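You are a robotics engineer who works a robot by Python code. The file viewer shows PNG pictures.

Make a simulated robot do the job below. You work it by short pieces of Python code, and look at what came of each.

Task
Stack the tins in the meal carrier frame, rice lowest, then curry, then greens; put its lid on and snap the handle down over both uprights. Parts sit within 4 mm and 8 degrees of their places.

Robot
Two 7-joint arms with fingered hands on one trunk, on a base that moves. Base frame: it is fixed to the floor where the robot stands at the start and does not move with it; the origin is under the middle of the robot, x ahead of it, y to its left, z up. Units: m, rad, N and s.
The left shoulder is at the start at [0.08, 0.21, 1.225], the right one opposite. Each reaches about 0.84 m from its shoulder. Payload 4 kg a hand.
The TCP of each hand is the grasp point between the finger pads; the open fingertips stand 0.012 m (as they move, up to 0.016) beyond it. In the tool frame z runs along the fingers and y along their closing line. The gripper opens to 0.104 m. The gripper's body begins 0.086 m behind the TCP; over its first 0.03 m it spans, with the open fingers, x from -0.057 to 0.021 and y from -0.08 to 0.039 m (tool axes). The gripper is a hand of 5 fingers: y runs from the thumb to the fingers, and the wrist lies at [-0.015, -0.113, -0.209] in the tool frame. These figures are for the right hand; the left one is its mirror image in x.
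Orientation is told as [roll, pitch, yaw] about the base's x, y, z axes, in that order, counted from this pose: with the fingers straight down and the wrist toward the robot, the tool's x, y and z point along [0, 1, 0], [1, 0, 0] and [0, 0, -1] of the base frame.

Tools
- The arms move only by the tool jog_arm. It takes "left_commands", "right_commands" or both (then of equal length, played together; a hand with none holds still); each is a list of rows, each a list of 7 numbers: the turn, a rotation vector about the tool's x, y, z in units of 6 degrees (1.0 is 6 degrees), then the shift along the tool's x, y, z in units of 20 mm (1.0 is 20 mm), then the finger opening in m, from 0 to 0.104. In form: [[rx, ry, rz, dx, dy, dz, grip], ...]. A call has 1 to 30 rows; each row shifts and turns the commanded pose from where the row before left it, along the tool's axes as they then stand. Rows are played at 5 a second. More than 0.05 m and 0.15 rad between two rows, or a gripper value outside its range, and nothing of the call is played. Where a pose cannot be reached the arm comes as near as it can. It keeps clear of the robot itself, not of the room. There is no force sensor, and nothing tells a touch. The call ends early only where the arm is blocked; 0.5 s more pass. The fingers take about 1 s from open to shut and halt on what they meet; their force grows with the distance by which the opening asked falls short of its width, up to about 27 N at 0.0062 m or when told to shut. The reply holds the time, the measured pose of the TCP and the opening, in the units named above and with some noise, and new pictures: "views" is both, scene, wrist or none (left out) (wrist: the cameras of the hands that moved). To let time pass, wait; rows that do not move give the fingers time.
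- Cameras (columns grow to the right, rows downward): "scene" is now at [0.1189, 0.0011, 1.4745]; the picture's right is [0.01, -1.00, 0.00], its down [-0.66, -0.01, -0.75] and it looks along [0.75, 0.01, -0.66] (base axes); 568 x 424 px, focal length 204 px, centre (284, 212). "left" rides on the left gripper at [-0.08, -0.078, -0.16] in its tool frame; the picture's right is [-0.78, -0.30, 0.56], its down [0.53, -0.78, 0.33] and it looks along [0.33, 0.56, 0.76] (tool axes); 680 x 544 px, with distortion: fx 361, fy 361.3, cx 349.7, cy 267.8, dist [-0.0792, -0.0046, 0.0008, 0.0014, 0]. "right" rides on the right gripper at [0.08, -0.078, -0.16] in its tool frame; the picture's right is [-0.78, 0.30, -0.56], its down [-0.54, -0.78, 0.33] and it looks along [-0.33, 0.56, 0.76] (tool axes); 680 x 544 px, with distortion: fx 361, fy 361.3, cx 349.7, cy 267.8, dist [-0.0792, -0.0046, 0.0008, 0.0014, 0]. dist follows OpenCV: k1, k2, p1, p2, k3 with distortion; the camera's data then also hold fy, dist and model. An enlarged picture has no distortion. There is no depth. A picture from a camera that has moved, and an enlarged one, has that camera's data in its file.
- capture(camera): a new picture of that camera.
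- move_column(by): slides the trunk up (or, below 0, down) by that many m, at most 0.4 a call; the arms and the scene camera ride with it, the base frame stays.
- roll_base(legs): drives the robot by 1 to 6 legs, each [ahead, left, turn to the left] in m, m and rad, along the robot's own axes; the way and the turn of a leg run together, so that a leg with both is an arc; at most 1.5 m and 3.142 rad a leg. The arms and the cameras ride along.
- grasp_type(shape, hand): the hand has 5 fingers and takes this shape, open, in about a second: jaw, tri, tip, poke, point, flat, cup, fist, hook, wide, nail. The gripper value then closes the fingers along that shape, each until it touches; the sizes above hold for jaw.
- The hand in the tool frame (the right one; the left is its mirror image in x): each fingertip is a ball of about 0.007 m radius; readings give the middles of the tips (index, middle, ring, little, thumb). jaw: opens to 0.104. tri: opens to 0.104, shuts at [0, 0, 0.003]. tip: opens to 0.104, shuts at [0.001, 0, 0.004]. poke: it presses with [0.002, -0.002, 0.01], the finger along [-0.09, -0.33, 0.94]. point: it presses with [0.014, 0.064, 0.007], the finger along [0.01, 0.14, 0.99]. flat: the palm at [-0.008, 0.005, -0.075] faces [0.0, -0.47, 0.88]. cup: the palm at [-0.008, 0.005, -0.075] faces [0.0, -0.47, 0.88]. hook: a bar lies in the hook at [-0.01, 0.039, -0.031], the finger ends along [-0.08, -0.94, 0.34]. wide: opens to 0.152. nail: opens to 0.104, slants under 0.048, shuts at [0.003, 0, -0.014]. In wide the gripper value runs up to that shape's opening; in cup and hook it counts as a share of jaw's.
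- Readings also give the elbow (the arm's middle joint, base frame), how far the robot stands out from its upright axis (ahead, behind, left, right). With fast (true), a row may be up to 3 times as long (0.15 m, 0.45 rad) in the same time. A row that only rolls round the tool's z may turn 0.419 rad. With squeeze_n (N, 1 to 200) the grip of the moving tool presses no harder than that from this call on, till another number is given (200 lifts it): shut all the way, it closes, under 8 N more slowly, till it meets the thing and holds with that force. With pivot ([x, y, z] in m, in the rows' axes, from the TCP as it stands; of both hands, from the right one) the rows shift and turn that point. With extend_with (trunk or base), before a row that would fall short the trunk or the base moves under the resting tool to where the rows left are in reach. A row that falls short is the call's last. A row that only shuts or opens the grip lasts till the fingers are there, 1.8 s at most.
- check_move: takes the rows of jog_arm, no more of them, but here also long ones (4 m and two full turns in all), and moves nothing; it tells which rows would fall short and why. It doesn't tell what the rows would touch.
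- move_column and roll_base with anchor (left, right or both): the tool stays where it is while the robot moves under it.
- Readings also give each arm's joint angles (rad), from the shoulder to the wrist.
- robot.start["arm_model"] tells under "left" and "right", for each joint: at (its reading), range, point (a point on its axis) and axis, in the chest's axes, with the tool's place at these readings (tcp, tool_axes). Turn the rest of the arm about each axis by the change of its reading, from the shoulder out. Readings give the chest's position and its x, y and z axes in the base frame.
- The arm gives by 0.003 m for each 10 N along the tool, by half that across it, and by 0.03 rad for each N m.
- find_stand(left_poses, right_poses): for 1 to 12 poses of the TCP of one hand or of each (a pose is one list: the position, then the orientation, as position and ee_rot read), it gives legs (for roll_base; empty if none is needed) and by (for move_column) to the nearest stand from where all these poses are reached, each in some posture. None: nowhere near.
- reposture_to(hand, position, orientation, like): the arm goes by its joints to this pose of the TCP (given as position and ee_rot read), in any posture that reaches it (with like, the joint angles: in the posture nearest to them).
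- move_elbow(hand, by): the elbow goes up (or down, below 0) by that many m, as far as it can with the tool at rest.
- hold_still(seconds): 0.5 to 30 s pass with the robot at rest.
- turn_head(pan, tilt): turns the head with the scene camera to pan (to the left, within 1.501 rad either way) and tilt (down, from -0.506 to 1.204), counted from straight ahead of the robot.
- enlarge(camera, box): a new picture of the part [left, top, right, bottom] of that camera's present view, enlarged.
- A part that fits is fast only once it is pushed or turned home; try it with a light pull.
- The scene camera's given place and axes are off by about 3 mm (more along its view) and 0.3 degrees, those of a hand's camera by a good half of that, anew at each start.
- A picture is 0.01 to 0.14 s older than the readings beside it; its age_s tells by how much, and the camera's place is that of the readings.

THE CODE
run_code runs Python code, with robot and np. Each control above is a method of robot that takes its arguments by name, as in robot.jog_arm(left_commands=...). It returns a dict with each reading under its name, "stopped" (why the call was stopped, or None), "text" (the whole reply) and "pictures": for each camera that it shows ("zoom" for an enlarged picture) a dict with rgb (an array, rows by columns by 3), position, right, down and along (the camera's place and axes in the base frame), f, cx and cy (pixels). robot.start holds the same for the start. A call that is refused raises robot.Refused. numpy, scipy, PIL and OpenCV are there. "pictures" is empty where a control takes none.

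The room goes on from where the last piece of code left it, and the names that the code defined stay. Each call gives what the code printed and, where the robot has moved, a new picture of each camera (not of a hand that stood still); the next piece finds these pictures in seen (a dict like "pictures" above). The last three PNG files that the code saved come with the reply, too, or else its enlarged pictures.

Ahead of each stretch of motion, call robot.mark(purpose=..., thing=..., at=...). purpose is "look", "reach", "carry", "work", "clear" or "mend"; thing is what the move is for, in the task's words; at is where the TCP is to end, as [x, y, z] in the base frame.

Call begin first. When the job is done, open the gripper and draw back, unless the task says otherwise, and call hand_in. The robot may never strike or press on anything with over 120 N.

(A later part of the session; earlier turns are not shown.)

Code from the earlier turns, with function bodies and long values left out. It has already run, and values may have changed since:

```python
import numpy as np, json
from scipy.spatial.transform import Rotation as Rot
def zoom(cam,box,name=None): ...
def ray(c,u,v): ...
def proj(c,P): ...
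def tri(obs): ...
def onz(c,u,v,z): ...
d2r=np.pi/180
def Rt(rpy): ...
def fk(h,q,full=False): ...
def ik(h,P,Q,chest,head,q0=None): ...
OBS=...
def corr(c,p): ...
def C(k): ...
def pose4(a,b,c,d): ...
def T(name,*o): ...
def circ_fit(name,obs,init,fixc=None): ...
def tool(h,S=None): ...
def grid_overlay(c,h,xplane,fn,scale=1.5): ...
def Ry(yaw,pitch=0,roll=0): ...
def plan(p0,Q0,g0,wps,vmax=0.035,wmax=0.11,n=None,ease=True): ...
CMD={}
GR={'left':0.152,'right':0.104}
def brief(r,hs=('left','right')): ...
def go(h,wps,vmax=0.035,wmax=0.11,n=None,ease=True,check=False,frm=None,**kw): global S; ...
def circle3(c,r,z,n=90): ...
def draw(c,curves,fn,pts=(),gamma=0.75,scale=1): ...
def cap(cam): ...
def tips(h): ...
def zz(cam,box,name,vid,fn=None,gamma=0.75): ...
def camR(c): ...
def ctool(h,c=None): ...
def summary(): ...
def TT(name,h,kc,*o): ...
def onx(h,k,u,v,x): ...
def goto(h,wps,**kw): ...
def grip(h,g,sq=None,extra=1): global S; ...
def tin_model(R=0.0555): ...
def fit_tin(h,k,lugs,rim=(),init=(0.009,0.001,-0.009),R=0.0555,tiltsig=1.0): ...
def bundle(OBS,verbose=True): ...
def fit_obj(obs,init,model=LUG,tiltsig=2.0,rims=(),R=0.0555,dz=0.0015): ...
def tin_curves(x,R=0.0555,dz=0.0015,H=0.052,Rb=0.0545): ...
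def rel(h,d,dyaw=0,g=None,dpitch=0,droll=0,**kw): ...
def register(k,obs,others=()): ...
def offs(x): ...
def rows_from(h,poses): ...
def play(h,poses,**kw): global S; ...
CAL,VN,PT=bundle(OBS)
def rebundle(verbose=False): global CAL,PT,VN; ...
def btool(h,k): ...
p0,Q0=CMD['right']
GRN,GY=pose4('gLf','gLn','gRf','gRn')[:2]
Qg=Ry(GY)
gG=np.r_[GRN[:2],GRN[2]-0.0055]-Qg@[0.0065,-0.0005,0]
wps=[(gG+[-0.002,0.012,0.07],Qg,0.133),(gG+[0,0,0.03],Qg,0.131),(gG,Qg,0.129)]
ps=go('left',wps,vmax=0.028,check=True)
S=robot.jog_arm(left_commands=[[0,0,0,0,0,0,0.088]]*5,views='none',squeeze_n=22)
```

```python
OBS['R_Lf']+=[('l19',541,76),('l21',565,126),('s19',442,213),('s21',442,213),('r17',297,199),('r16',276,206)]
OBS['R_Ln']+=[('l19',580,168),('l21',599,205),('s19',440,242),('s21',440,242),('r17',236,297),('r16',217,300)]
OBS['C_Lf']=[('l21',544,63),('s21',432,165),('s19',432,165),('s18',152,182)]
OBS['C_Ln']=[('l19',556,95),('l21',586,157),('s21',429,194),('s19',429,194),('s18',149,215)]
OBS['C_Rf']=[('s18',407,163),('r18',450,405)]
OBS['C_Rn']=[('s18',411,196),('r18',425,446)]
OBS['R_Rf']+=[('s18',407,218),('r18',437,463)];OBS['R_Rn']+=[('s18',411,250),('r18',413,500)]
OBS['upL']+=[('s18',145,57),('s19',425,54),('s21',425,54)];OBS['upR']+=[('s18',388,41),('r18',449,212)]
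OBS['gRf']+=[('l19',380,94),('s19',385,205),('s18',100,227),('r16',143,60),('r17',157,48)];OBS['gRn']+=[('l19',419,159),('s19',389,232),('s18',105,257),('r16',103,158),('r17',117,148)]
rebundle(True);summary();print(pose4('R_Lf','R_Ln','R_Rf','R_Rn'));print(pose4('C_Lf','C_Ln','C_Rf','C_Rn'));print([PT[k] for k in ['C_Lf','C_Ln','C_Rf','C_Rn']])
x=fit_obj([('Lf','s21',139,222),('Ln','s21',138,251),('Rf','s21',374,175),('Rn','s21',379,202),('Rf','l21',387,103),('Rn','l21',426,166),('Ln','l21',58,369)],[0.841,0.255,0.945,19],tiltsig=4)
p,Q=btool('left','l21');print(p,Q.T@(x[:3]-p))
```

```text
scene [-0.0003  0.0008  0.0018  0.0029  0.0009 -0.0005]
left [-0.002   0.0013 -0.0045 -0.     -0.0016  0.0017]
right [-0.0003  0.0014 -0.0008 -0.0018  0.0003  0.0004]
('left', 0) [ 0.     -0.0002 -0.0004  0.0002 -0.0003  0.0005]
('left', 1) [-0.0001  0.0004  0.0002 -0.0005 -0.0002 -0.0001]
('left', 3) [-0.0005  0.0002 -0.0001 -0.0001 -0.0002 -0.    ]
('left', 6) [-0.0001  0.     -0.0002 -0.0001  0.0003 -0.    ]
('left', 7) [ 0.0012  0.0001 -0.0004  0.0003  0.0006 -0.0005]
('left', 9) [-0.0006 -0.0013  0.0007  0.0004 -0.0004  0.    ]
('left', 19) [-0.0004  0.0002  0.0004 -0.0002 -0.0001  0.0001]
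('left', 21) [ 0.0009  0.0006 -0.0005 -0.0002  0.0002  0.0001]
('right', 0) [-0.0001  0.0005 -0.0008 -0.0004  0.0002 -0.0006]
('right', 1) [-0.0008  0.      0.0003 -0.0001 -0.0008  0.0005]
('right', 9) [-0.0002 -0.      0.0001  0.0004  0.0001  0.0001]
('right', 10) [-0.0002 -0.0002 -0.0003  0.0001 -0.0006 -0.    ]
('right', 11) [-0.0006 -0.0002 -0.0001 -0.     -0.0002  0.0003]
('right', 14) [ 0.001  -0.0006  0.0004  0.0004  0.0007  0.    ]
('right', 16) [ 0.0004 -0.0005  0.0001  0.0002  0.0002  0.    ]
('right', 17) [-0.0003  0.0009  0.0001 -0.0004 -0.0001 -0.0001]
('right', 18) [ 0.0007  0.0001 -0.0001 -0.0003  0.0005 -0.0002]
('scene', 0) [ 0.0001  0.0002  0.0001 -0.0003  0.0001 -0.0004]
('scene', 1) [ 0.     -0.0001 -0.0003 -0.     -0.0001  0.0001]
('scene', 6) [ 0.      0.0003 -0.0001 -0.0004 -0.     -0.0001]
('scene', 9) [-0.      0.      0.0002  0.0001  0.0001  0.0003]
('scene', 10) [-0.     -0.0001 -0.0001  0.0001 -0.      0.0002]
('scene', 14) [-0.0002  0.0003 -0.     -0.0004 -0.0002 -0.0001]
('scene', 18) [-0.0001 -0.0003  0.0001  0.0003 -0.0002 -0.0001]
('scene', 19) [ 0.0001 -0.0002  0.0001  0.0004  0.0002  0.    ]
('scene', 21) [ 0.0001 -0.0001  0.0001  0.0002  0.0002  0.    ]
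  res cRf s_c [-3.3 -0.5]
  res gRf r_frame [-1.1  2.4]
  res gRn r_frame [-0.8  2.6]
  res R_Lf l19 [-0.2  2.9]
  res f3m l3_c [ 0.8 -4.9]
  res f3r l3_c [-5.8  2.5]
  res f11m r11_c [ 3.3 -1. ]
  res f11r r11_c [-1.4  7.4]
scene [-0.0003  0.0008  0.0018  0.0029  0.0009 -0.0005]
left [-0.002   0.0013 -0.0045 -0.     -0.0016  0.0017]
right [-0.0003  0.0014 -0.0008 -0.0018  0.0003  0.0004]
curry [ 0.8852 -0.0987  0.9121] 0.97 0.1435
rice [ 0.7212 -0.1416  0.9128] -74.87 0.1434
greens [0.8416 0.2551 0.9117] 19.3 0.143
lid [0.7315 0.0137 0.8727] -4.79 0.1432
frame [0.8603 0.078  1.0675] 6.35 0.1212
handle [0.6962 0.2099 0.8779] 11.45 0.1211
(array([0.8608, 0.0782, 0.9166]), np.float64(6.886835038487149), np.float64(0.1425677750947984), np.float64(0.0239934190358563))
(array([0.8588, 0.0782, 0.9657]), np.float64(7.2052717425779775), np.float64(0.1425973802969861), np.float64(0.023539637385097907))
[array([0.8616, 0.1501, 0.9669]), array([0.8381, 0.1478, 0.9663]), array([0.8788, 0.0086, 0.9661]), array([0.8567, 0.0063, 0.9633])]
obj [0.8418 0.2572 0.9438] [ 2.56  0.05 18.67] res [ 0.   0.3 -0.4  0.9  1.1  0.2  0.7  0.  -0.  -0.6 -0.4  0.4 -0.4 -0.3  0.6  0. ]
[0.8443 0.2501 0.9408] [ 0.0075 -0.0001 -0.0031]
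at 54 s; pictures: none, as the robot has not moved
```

```python
FR,FY=pose4('upL','upL','upR','upR')[:2];FY=6.5
pc,Qc_=CMD['left']
Rtin=Rot.from_euler('xyz',x[3:]).as_matrix();Rd=Rot.from_euler('z',FY*d2r).as_matrix()@Rtin.T
def part(Rd,s): return Rot.from_rotvec(s*Rot.from_matrix(Rd).as_rotvec()).as_matrix()
top=np.r_[FR[:2],1.131]-Rd@(x[:3]-pc);print(top)
wps=[(np.r_[pc[0]+0.002,pc[1]-0.005,1.07],part(Rd,0.35)@Qc_,0.088),(np.r_[pc[0]+0.006,pc[1]-0.043,top[2]],part(Rd,0.6)@Qc_,0.088),(top,Rd@Qc_,0.088)]
ps=go('left',wps,vmax=0.022,check=True)
print(np.array([p for p,Q in ps]))
robot.mark(purpose='carry',thing='greens tin',at=[float(top[0]),float(top[1]),1.012])
go('left',wps,vmax=0.022)
zz('left',[280,190,560,500],'l22',22,'g0.png')
zz('scene',[215,160,310,240],'s22',22,'g1.png')
zz('right',[40,0,260,180],'r22',22,'g2.png')
```

```text
[0.8607 0.0693 1.1285]
18 rows every row is in reach
left fingertips at the last pose, as now bent (base frame): [[0.922, 0.07, 1.126], [0.917, 0.087, 1.123], [0.913, 0.103, 1.126], [0.907, 0.119, 1.143], [0.8, 0.062, 1.126]]
[[0.844  0.2488 0.9489]
 [0.844  0.2487 0.9657]
 [0.8442 0.2483 0.9874]
 [0.8445 0.2476 1.0084]
 [0.8449 0.2467 1.0288]
 [0.8454 0.2455 1.0485]
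 [0.8459 0.2441 1.0676]
 [0.8467 0.2391 1.0887]
 [0.8479 0.2276 1.1111]
 [0.8493 0.2131 1.1262]
 [0.8506 0.1985 1.1285]
 [0.8521 0.1823 1.1285]
 [0.8536 0.1641 1.1285]
 [0.8552 0.1439 1.1285]
 [0.8569 0.1218 1.1285]
 [0.8586 0.0978 1.1285]
 [0.86   0.0786 1.1285]
 [0.8607 0.0693 1.1285]]
t 58.2 stopped None
left [0.8613, 0.0687, 1.1265] rpy deg [-2.64 -0.11  7.16] gap 0.1031 q [0.29, 1.429, -0.979, 1.48, 0.74, -1.787, 0.983] elbow [0.6411, 0.31, 1.1724]
   tips [[-0.006, 0.0592, 0.0011], [0.0108, 0.058, 0.0036], [0.0271, 0.055, 0.0011], [0.0432, 0.0515, -0.0173], [-0.0002, -0.0622, 0.0017]]
   err mm [ 0.6 -0.6 -2. ] deg [-0.07 -0.1   0.03]
at 58 s; pictures: scene, left, g0.png, g1.png, g2.png
```

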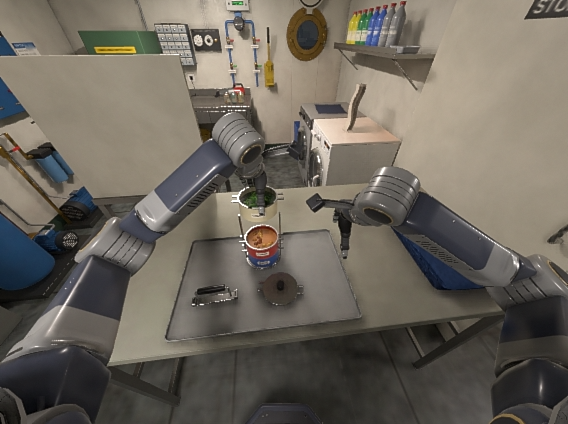

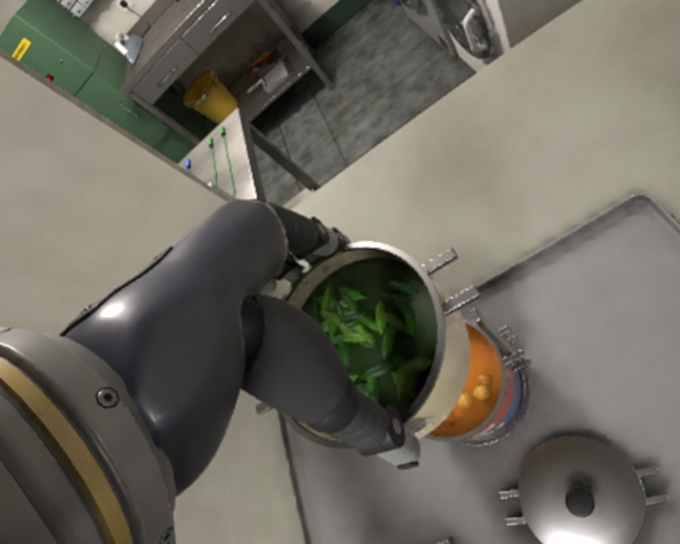

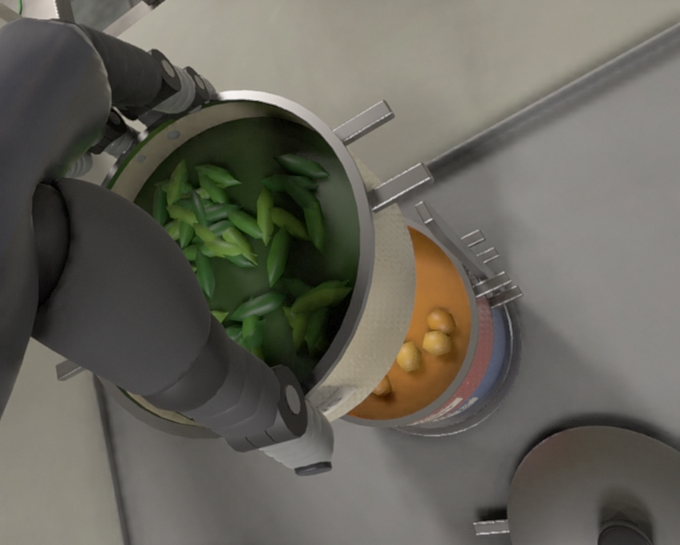

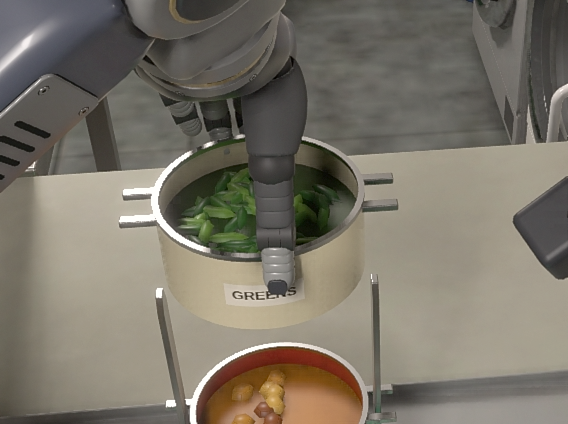

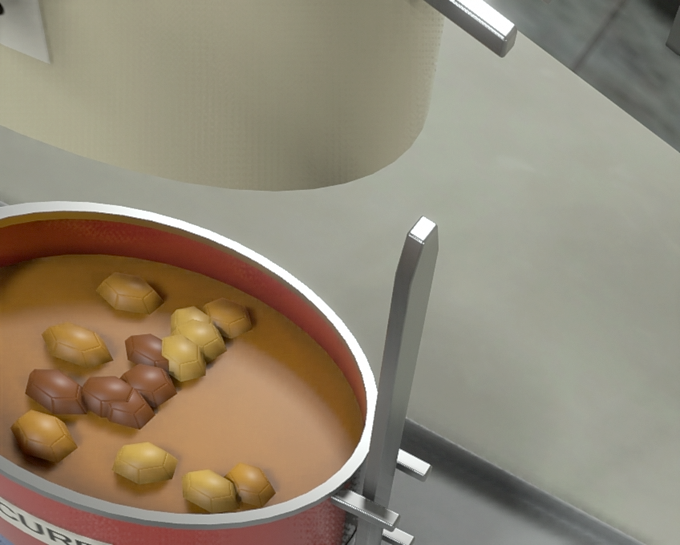

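```python
register('l22',[('upR',422,211),('lLf',474,526),('C_Rf',481,235),('R_Rf',496,252),('R_Rn',519,290)])
register('s22',[('upL',160,291),('upR',374,277),('C_Rf',393,387),('C_Lf',166,403)])
register('r22',[('upR',423,229),('C_Rf',429,467),('C_Rn',396,517)])
x=fit_obj([('Lf','s22',122,193),('Ln','s22',119,221),('Rf','s22',392,176),('Rn','s22',397,203),('Rf','l22',388,106),('Rn','l22',427,169),('Ln','l22',58,370),('Rf','r22',510,32)],[0.86,0.078,1.13,7],tiltsig=4);offs(x)
```

```text
reg l22 [-0.0002 -0.0003 -0.0006 -0.0004 -0.0003 -0.0003] [ 0.7 -0.1  1.   2.3  0.2 -0.2 -1.6 -1.4 -0.9 -0.9]
reg s22 [-0.0002 -0.      0.0001  0.0003 -0.0003 -0.0001] [-0.3  1.   0.9  0.6 -1.1 -1.7  0.2 -0.1]
reg r22 [ 0.0012  0.0002  0.     -0.0005  0.0002  0.0001] [ 1.4 -1.1 -1.7  0.5  0.6  1.2]
obj [0.8624 0.0802 1.1224] [4.45 8.9  9.62] res [-2.2  5.1 -1.9 -1.3 -6.1 15.5 -4.5  9.  -4.1 11.1 -8.4  1.1 -3.5  1.9 22.2 -2.4  1.1  2.2]
offset in frame axes mm [ 2.3  1.9 54.8] world [ 2.1  2.1 54.8] yaw 3.27
at 58 s; pictures: none, as the robot has not moved
```

```python
x=fit_obj([('Lf','s22',122,193),('Ln','s22',119,221),('Rf','s22',392,176),('Rn','s22',397,203),('Rf','l22',388,106),('Rn','l22',427,169),('Ln','l22',58,370),('Rn','r22',510,32)],[0.86,0.078,1.13,7],tiltsig=4);offs(x)
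draw(C('s22'),tin_curves(x,dz=0.004,H=0.047),'g0.png',scale=2)
draw(C('r22'),tin_curves(x,dz=0.004,H=0.047),'g1.png',scale=1)
```

```text
obj [0.8599 0.0775 1.1295] [-0.24  1.03  6.66] res [ 2.2  0.   1.1 -0.9  0.8 -0.7  0.5 -1.7 -1.1  0.9 -2.3  1.6  0.1  0.6  0.5  0.8 -0.1  0.3]
offset in frame axes mm [-0.5 -0.5 62. ] world [-0.4 -0.6 62. ] yaw 0.3
at 58 s; pictures: g0.png, g1.png
```

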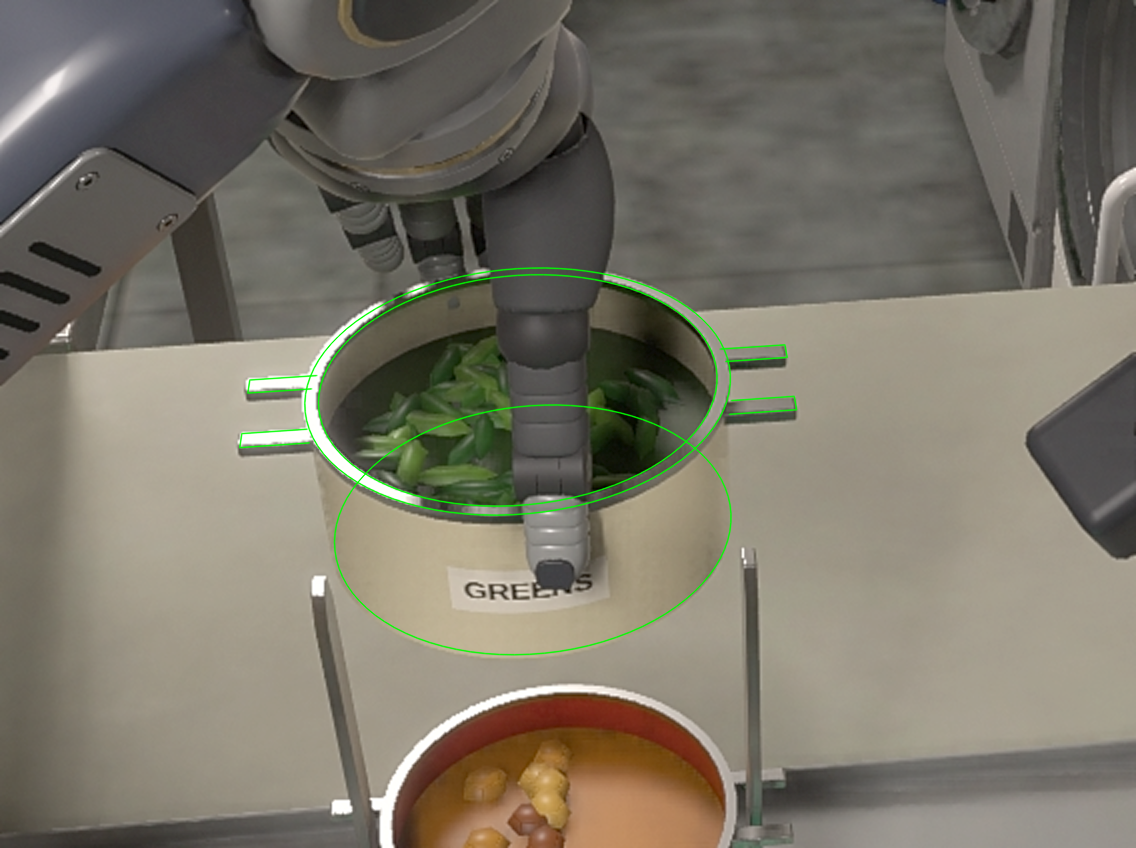

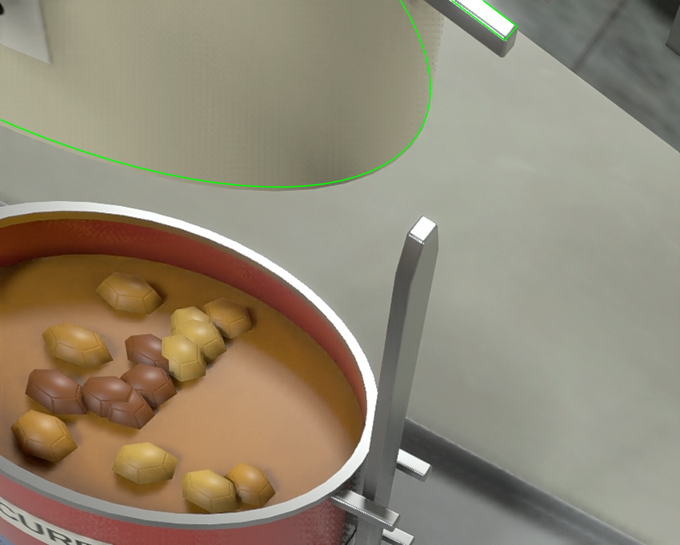

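```python
p0,Q0=CMD['left'];Q1=Rot.from_euler('y',-0.7*d2r).as_matrix()@Q0
go('left',[(p0+[0,0.0006,-0.015],Q1,0.088),(p0+[-0.0003,0.0006,-0.105],Q1,0.088)],vmax=0.012)
zz('left',[280,190,560,500],'l23',23,'g0.png')
zz('scene',[215,190,310,270],'s23',23,'g1.png')
zz('right',[40,20,260,200],'r23',23,'g2.png')
```

```text
t 60.9 stopped None
left [0.8606, 0.0686, 1.0327] rpy deg [-2.86 -2.69  6.99] gap 0.0872 q [0.367, 1.211, -1.145, 1.571, 0.571, -1.606, 1.049] elbow [0.6145, 0.326, 1.1111]
   tips [[-0.0061, 0.044, 0.0048], [0.0121, 0.0531, 0.0026], [0.0284, 0.0514, 0.0003], [0.0425, 0.0491, -0.0157], [-0.0001, -0.0511, 0.0028]]
   err mm [ 0.2 -1.3  9.2] deg [ 0.02 -1.99 -0.15]
at 61 s; pictures: scene, left, g0.png, g1.png, g2.png
```

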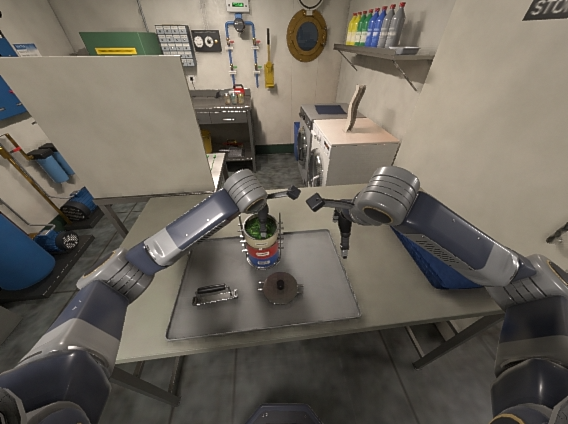

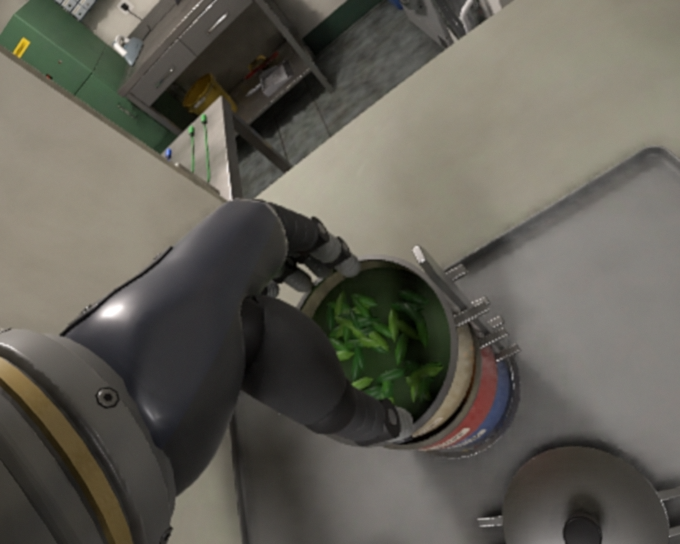

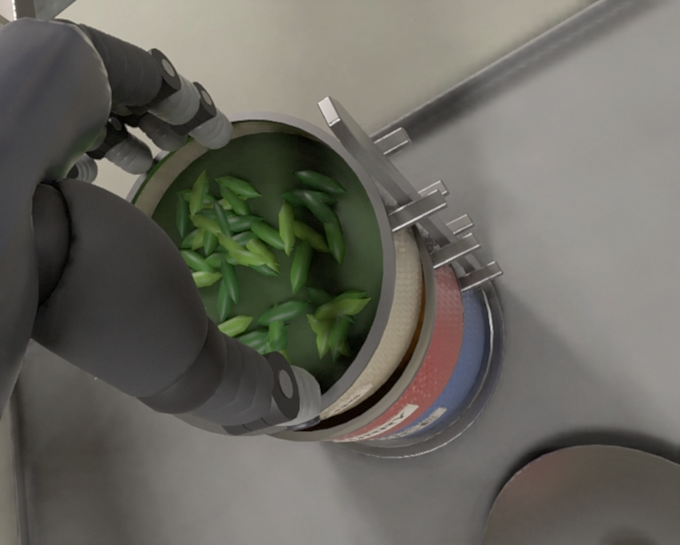

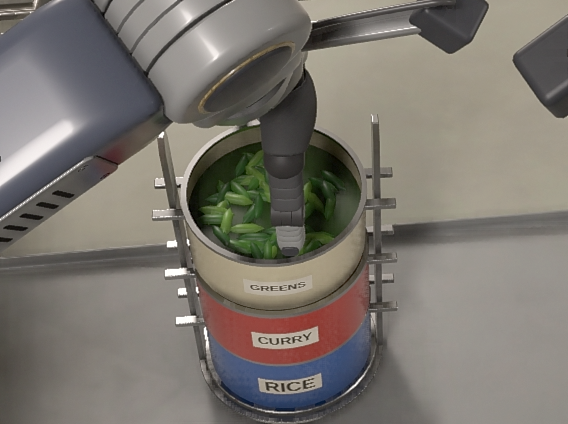

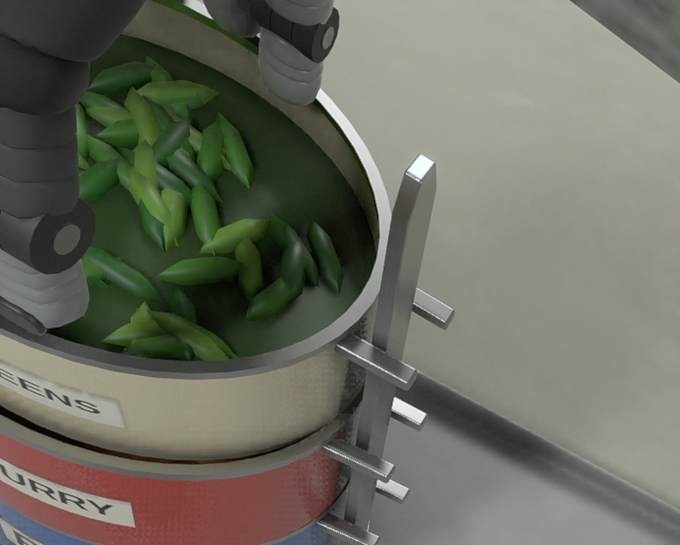

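```python
register('l23',[('upR',329,111),('C_Rf',443,186),('C_Rn',476,239),('R_Rf',468,219),('R_Rn',498,268)])
register('s23',[('upR',374,118),('C_Ln',163,274),('R_Ln',175,321),('R_Rn',396,305),('C_Rn',396,256)])
register('r23',[('upR',421,167),('C_Rf',423,416),('C_Rn',389,470),('R_Rf',405,491)])
x=fit_obj([('Lf','s23',154,182),('Ln','s23',151,213),('Rf','s23',392,170),('Rn','s23',395,201),('Rf','l23',406,133),('Rn','l23',441,197),('Rf','r23',450,315),('Rn','r23',411,375)],[0.86,0.078,1.02,7],tiltsig=10);offs(x)
print(np.array(tips('left')))
draw(C('s23'),tin_curves(x,dz=0.004,H=0.047),'g0.png',tips('left'),scale=2)
draw(C('r23'),tin_curves(x,dz=0.004,H=0.047),'g1.png',tips('left'),scale=1.4)
```

```text
reg l23 [-0.0015 -0.0018  0.0016  0.0014 -0.0013 -0.0004] [ 0.5  0.5  0.4  0.9 -1.6 -0.4  0.1 -0.7 -0.9 -2.2]
reg s23 [-0.0001 -0.0009  0.0005  0.0015 -0.0001  0.0002] [ 0.4  1.   1.1 -0.7  0.4  0.2 -0.8 -1.3 -1.3 -0.4]
reg r23 [ 0.0004 -0.0009  0.0008  0.0008  0.0006  0.0005] [-0.5  0.9 -0.9  0.1  1.4 -1.4  0.5 -0.7]
obj [0.862  0.0789 1.0141] [ 1.03 -7.07  5.45] res [ 0.6 -0.5  0.9  0.2 -0.9  0.2 -0.7  0.  -0.7  1.2  0.6  0.1  0.2 -0.1  0.6 -0.4  0.1 -0.7]
offset in frame axes mm [  1.7   0.6 -53.5] world [  1.6   0.8 -53.5] yaw -0.91
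[[0.9052 0.0677 1.0303]
 [0.9119 0.0869 1.032 ]
 [0.9082 0.103  1.0334]
 [0.9034 0.1174 1.0485]
 [0.8101 0.0622 1.0275]]
at 61 s; pictures: g0.png, g1.png
```

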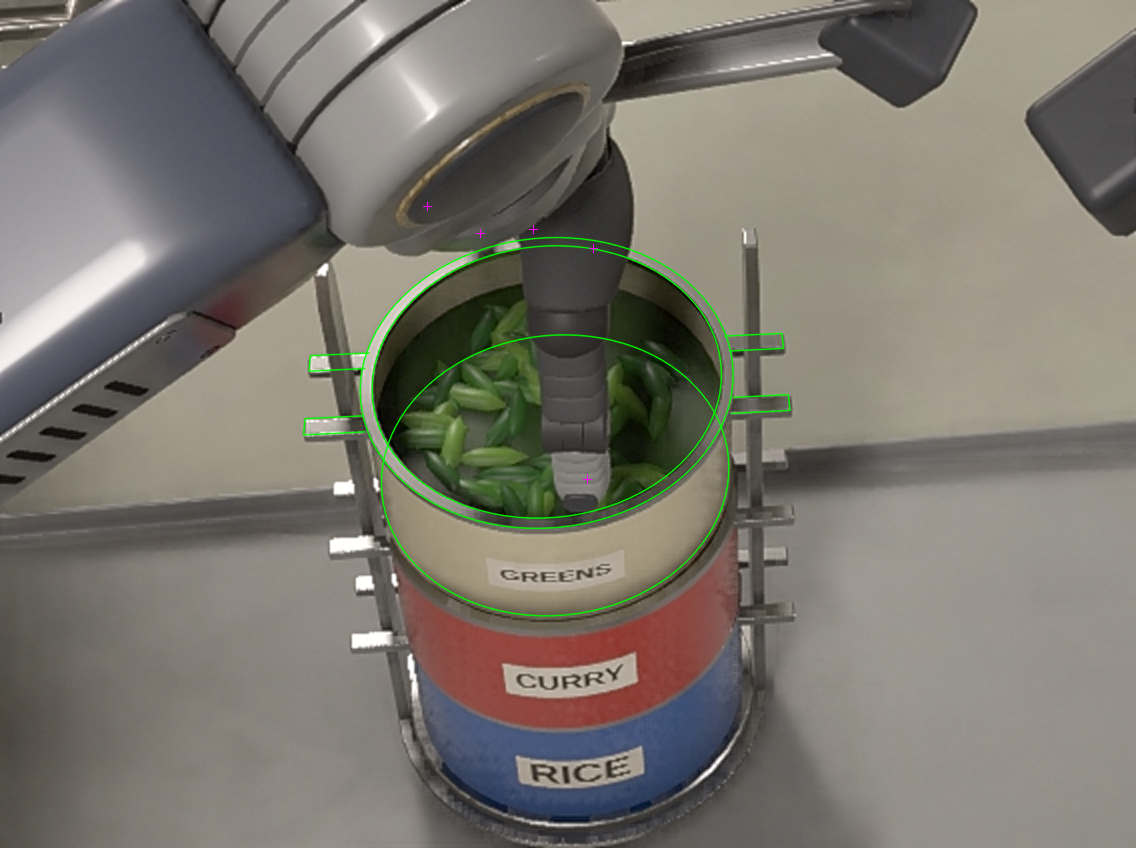

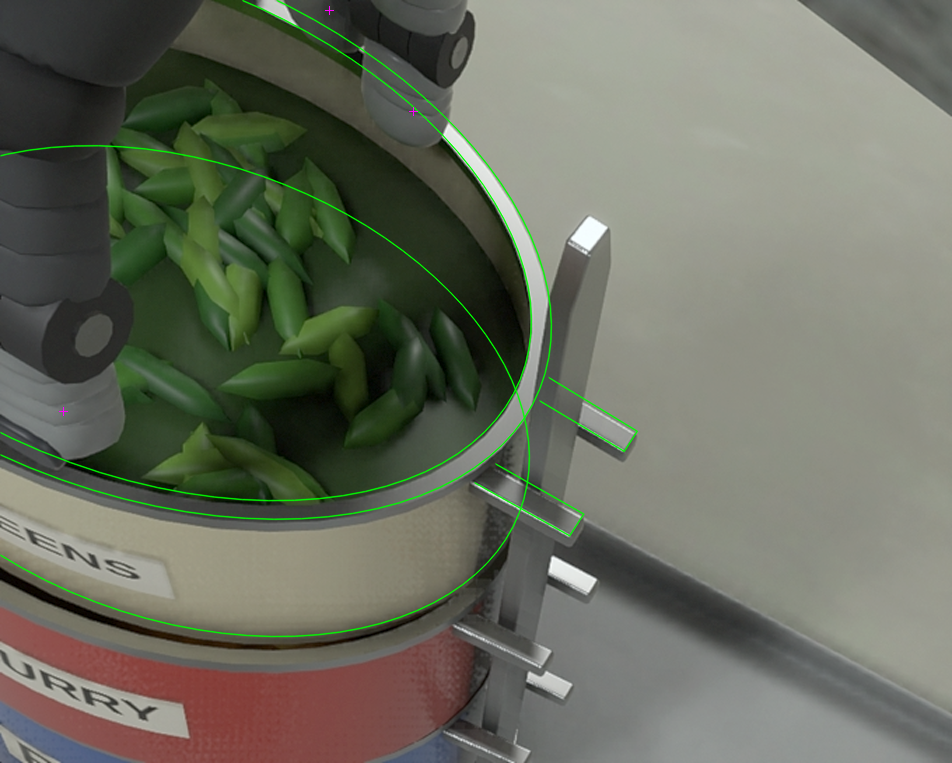

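```python
robot.mark(purpose='mend',thing='greens tin',at=[0.859,0.072,1.046])
p0,Q0=CMD['left'];Qm=Ry(5.8,-6.5,0)
Qh=Rot.from_rotvec(0.5*Rot.from_matrix(Qm@Q0.T).as_rotvec()).as_matrix()@Q0
play('left',[(p0+[0,0,0.014],Q0,0.088),(p0+[-0.001,0.001,0.022],Qh,0.088),([0.858,0.0715,1.047],Qm,0.131),([0.858,0.0715,1.047],Qm,0.131)])
zz('left',[280,190,560,500],'l24',24,'g0.png')
zz('scene',[215,190,310,270],'s24',24,'g1.png')
zz('right',[40,20,260,200],'r24',24,'g2.png')
```

```text
t 62.8 stopped None
left [0.8608, 0.071, 1.0461] rpy deg [-0.11 -6.3   5.9 ] gap 0.1297 q [0.367, 1.239, -1.161, 1.627, 0.525, -1.641, 1.049] elbow [0.6199, 0.3269, 1.1191]
   tips [[-0.0058, 0.0715, -0.0051], [0.0112, 0.073, -0.0041], [0.028, 0.0731, -0.0085], [0.043, 0.0668, -0.0262], [-0.0002, -0.0731, -0.0065]]
   err mm [ 2.8 -0.5 -0.9] deg [-0.13  0.18  0.09]
at 63 s; pictures: scene, left, g0.png, g1.png, g2.png
```

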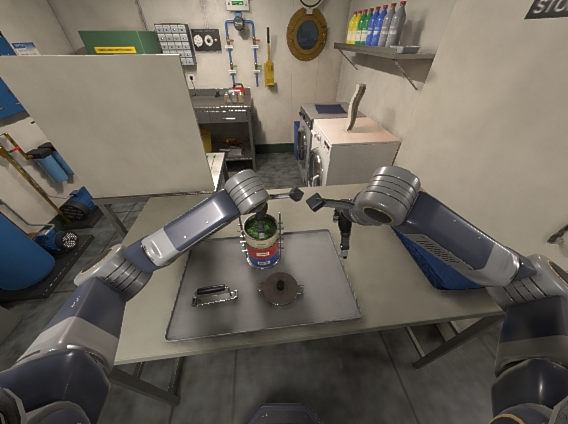

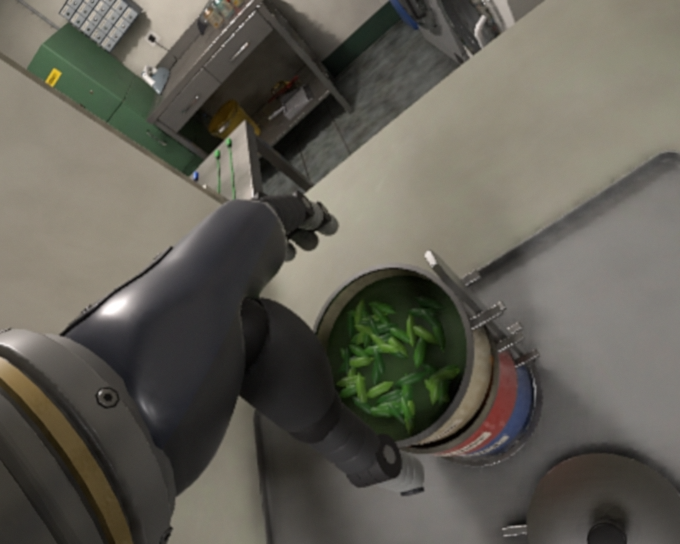

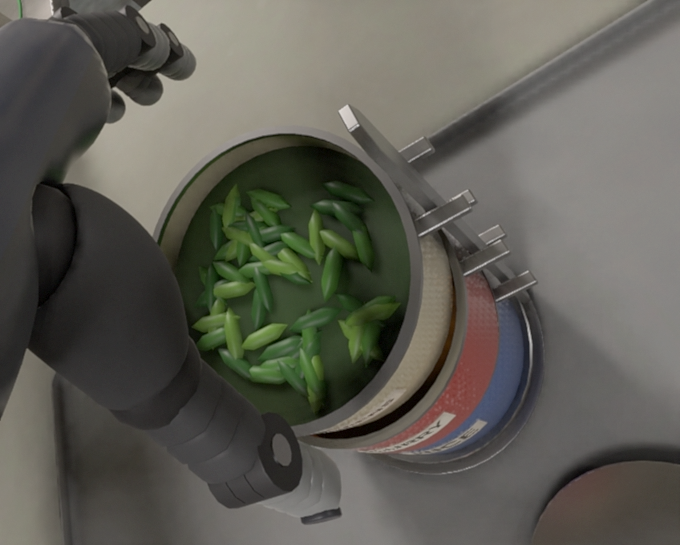

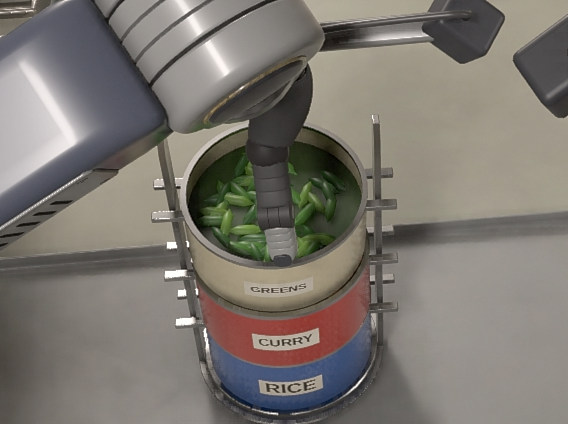

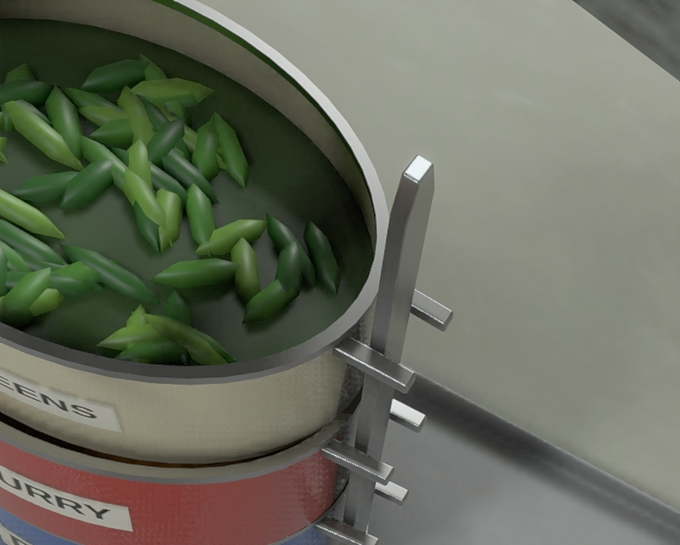

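```python
register('l24',[('upR',349,118),('C_Rn',505,246),('R_Rf',501,230),('R_Rn',532,276)])
register('s24',[('upR',375,119),('C_Ln',163,275),('R_Ln',175,322),('R_Rn',397,305),('C_Rn',397,257)])
register('r24',[('upR',418,168),('C_Rf',421,418),('C_Rn',388,473),('R_Rf',404,494)])
x=fit_obj([('Lf','s24',154,184),('Ln','s24',151,215),('Rf','s24',393,171),('Rn','s24',396,202),('Rf','l24',429,143),('Rn','l24',467,199),('Rf','r24',448,317),('Rn','r24',409,378)],[0.86,0.078,1.02,7],tiltsig=10);offs(x)
p,Q=btool('left','l24');print(p,tool('left')[0],CMD['left'][0]);print(Q.T@(x[:3]-p))
draw(C('l24'),tin_curves(x,dz=0.004,H=0.047),'g0.png',scale=1.4)
```

```text
reg l24 [-0.0023 -0.0007  0.0017  0.0008 -0.0017 -0.0001] [ 0.3  0.6 -1.3 -0.2 -0.4 -1.  -0.7 -0.4]
reg s24 [-0.0003 -0.0007  0.0004  0.0011 -0.0005  0.0002] [ 0.4  0.5  0.9 -0.7  0.3  0.2 -0.8 -0.5 -1.4 -0.5]
reg r24 [ 0.0003 -0.001   0.0007  0.0008  0.0001  0.0007] [ 0.3  1.  -0.5  0.5  0.4 -1.3 -0.1 -1.4]
obj [0.8608 0.0786 1.0147] [ 1.5  -5.78  6.32] res [-0.2 -0.3  0.6  0.2 -1.   0.1 -0.1 -0.4 -0.4  0.  -1.   2.4  0.4  0.4  1.8 -0.3  0.1 -0.6]
offset in frame axes mm [  0.5   0.5 -52.9] world [  0.5   0.6 -52.9] yaw -0.03
[0.8617 0.0729 1.0469] [0.8608 0.071  1.0461] [0.858  0.0715 1.047 ]
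[ 0.0058 -0.0039  0.032 ]
at 63 s; pictures: g0.png
```

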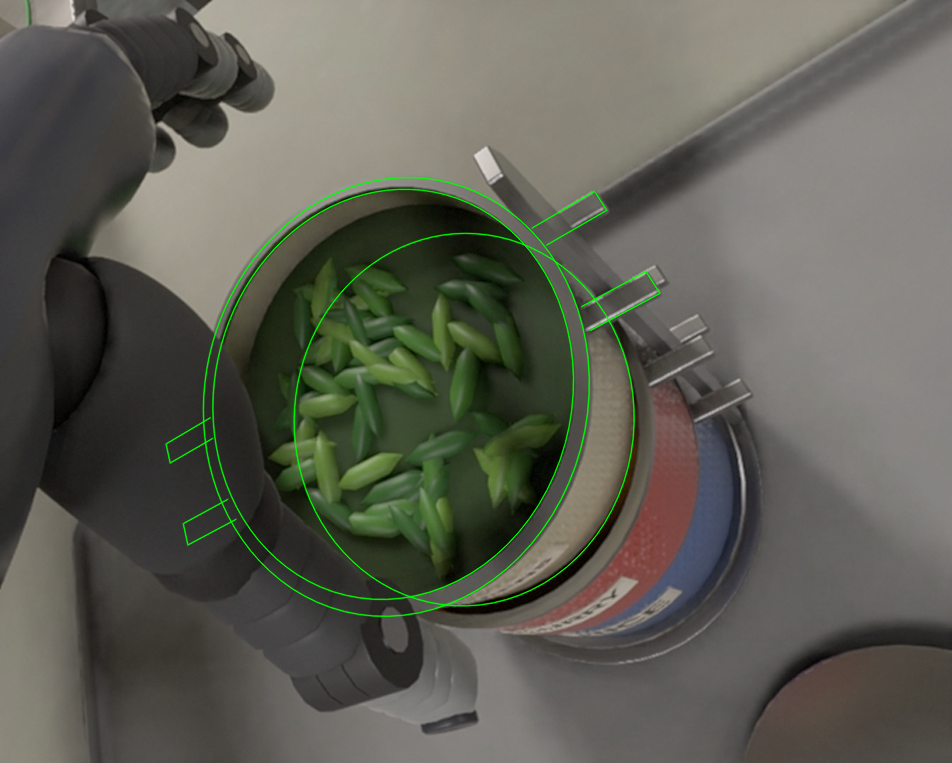

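```python
p0,Q0=CMD['left']
d=Q0@(Q.T@(x[:3]-p)-np.array([0.0065,-0.001,-0.0072]));print(d)
robot.mark(purpose='mend',thing='greens tin',at=[float(v) for v in p0+d])
rel('left',d,g=0.128,vmax=0.016)
S=robot.jog_arm(left_commands=[[0,0,0,0,0,0,0.088]]*5,views='none',squeeze_n=22);GR['left']=0.088;brief(S,('left',))
zz('left',[280,190,560,500],'l25',25,'g0.png')
zz('scene',[215,190,310,270],'s25',25,'g1.png')
zz('right',[40,20,260,200],'r25',25,'g2.png')
```

```text
[ 0.0016 -0.0005 -0.0393]
t 64.7 stopped None
left [0.862, 0.0714, 1.0076] rpy deg [-0.11 -6.3   5.9 ] gap 0.1278 q [0.391, 1.159, -1.232, 1.621, 0.457, -1.564, 1.075] elbow [0.6078, 0.3314, 1.1012]
   tips [[-0.0067, 0.0709, -0.0045], [0.0114, 0.071, -0.0031], [0.0281, 0.0717, -0.0063], [0.0431, 0.0659, -0.0257], [0.0, -0.071, -0.0059]]
   err mm [ 2.4  0.4 -0.1] deg [-0.13  0.18  0.09]
t 66.5 stopped None
left [0.8608, 0.0723, 1.0095] rpy deg [-0.17 -6.93  5.84] gap 0.1068 q [0.393, 1.157, -1.234, 1.627, 0.45, -1.56, 1.077] elbow [0.6078, 0.3314, 1.1012]
   tips [[-0.0061, 0.0602, 0.0021], [0.0121, 0.0573, 0.0035], [0.0275, 0.0552, 0.0], [0.043, 0.0513, -0.0159], [-0.0003, -0.0596, 0.001]]
at 67 s; pictures: scene, left, g0.png, g1.png, g2.png
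```

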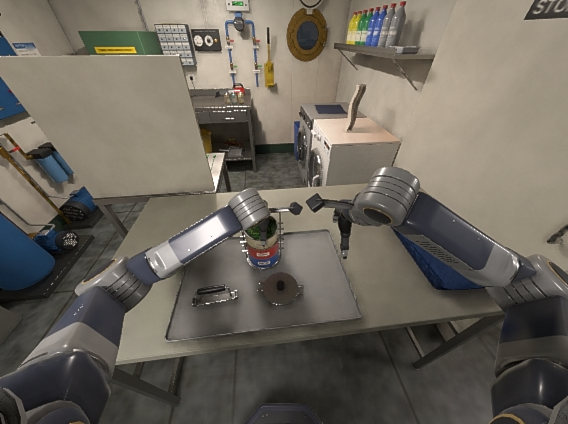

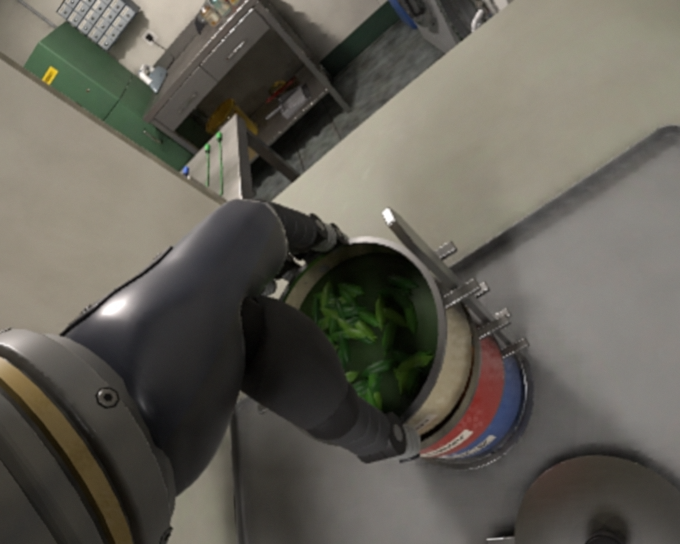

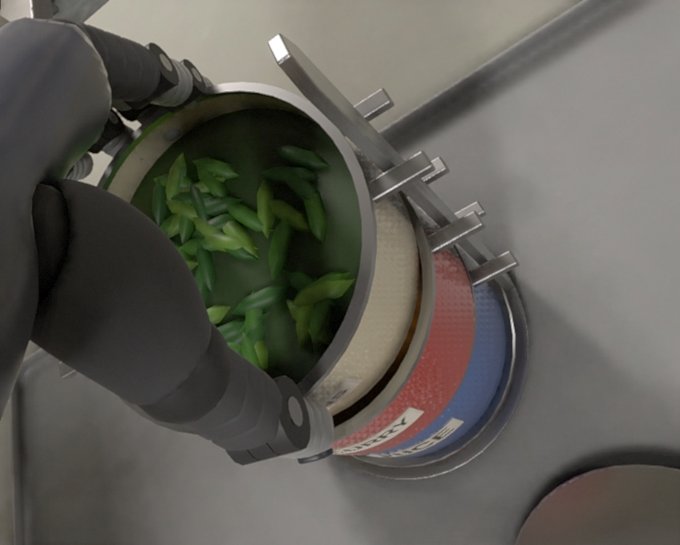

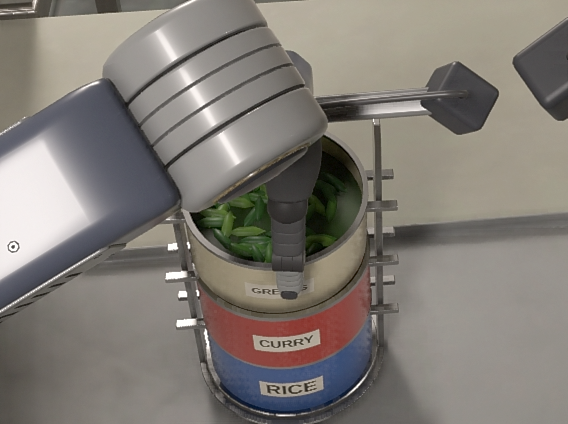

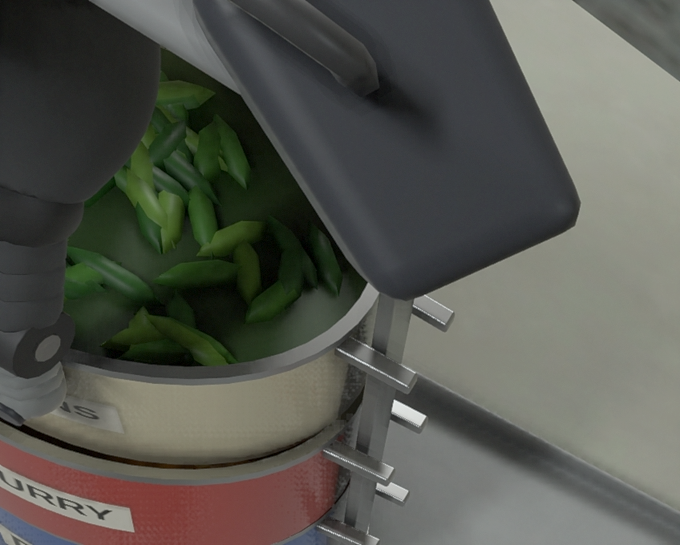

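```python
p0,Q0=CMD['left'];piv=p0+Q0@[0.0065,-0.001,-0.006]
poses=[]
for s,dz in [(0.05,0.003),(0.25,0.006),(0.5,0.008),(0.78,0.009),(1,0.0095)]:
    Rd=Rot.from_rotvec(s*6.2*d2r*np.array([-np.sin(6*d2r),np.cos(6*d2r),0])).as_matrix()
    poses.append((piv+Rd@(p0-piv)+[-0.001*s,-0.0003*s,dz],Rd@Q0,0.088))
robot.mark(purpose='mend',thing='greens tin',at=[float(v) for v in poses[-1][0]])
play('left',poses)
zz('left',[280,190,560,500],'l26',26,'g0.png')
zz('scene',[215,190,310,270],'s26',26,'g1.png')
zz('right',[40,20,260,200],'r26',26,'g2.png')
```

```text
t 68.0 stopped None
left [0.8603, 0.0694, 1.0171] rpy deg [-0.11 -0.29  5.73] gap 0.099 q [0.353, 1.204, -1.159, 1.548, 0.578, -1.623, 1.012] elbow [0.6128, 0.3231, 1.1087]
   tips [[-0.0083, 0.0602, 0.002], [0.0114, 0.0586, 0.0042], [0.0282, 0.056, 0.0003], [0.043, 0.0513, -0.0159], [0.0002, -0.06, 0.0016]]
   err mm [ 2.3 -1.2  0. ] deg [-0.09  0.   -0.07]
at 68 s; pictures: scene, left, g0.png, g1.png, g2.png
```

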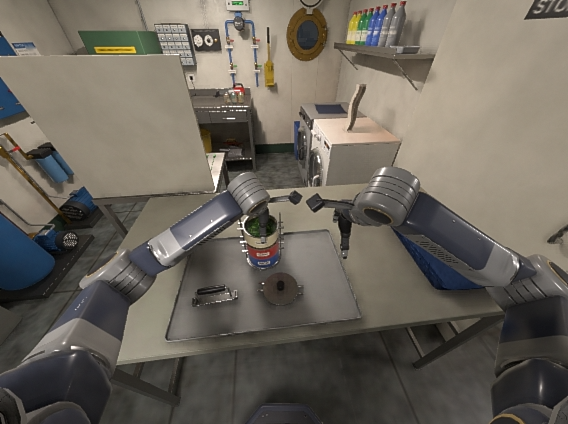

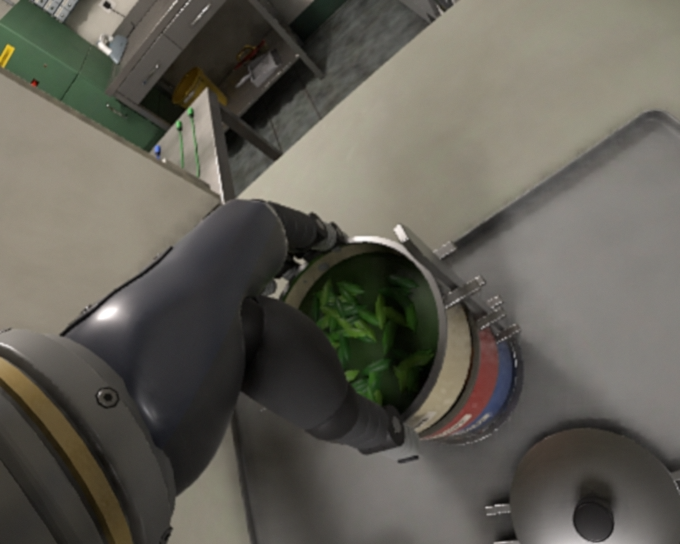

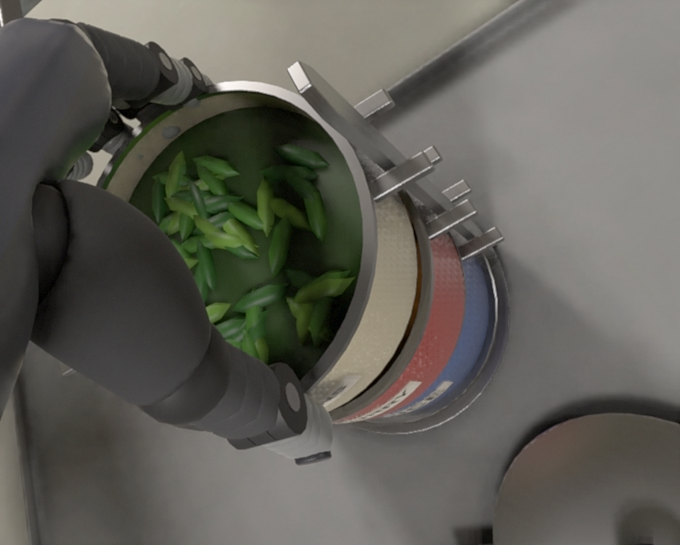

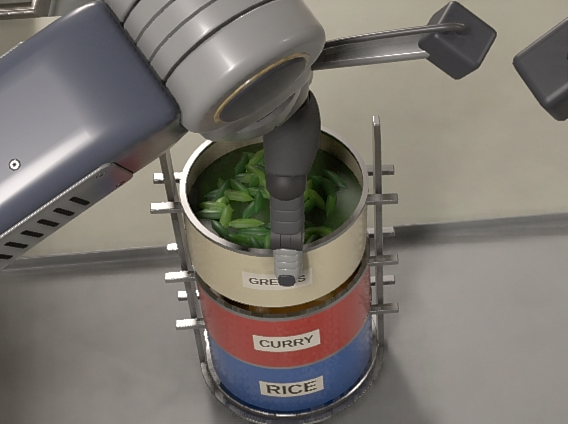

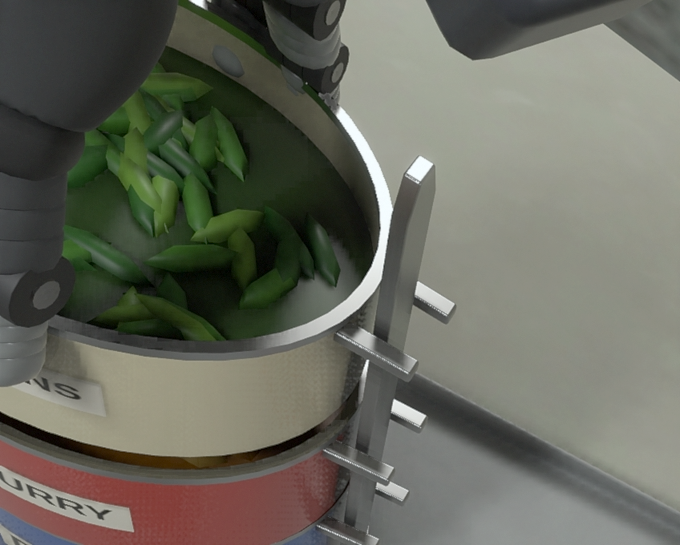

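```python
register('l26',[('upR',299,77),('C_Rn',473,205),('R_Rf',467,185),('R_Rn',499,233),('C_Rf',436,152)])
register('s26',[('upR',376,120),('C_Ln',164,276),('R_Ln',176,323),('R_Rn',398,307),('C_Rn',398,258)])
register('r26',[('upR',420,168),('C_Rf',422,419),('C_Rn',389,473),('R_Rf',405,494)])
x=fit_obj([('Lf','s26',153,177),('Ln','s26',150,206),('Rf','s26',394,167),('Rn','s26',398,196),('Rf','l26',389,95),('Rn','l26',428,158),('Rf','r26',451,309),('Rn','r26',412,366)],[0.86,0.078,1.02,7],tiltsig=10);offs(x)
xc=fit_obj([('Lf','s26',166,245),('Ln','s26',164,276),('Rf','s26',395,229),('Rn','s26',398,258),('Rf','l26',436,152),('Rn','l26',473,205),('Rf','r26',422,419),('Rn','r26',389,473)],[0.86,0.078,0.966,7],tiltsig=0.5);offs(xc)
Rm=Rot.from_euler('xyz',x[3:]).as_matrix();print('foot',x[:3]+Rm@[0,0,-0.047]-xc[:3])
draw(C('r26'),tin_curves(x,dz=0.004,H=0.047)[:3]+tin_curves(xc,dz=0.004,H=0.047)[:2],'g0.png',scale=1.4)
draw(C('s26'),tin_curves(x,dz=0.004,H=0.047)[:3]+tin_curves(xc,dz=0.004,H=0.047)[:2],'g1.png',scale=2)
```

```text
reg l26 [-0.0015 -0.0007  0.002   0.0009 -0.0017 -0.0001] [ 1.4  0.5 -2.   0.2 -1.  -1.1 -1.  -1.3  0.5  0.5]
reg s26 [-0.0006 -0.0006  0.0004  0.001  -0.0009  0.0002] [ 0.3  1.   0.9 -0.5  0.3  0.3 -1.  -1.4 -1.5 -0.3]
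reg r26 [-0.0001 -0.001   0.0007  0.0009 -0.      0.0006] [-0.1  1.3 -0.4 -0.3  0.6 -1.1 -0.1 -1.2]
obj [0.8599 0.0783 1.0219] [ 2.2  -1.03  5.93] res [ 0.6 -0.2  0.5  0.1 -0.4  0.7 -0.7  0.1 -1.1  0.6 -0.   1.6  0.6  0.   1.7 -0.5  0.2 -0.1]
offset in frame axes mm [ -0.4   0.3 -45.7] world [ -0.5   0.2 -45.7] yaw -0.42
obj [0.8591 0.0784 0.9655] [ 0.34 -0.28  6.71] res [ 0.6  1.1  0.5 -0.8 -1.7  0.  -0.7 -0.8  0.7  0.  -0.4  1.2  0.2  0.5  0.8 -0.8  0.7 -0.6]
offset in frame axes mm [  -1.2    0.5 -102.1] world [  -1.3    0.4 -102.1] yaw 0.36
foot [0.0014 0.0018 0.0095]
at 68 s; pictures: g0.png, g1.png
```

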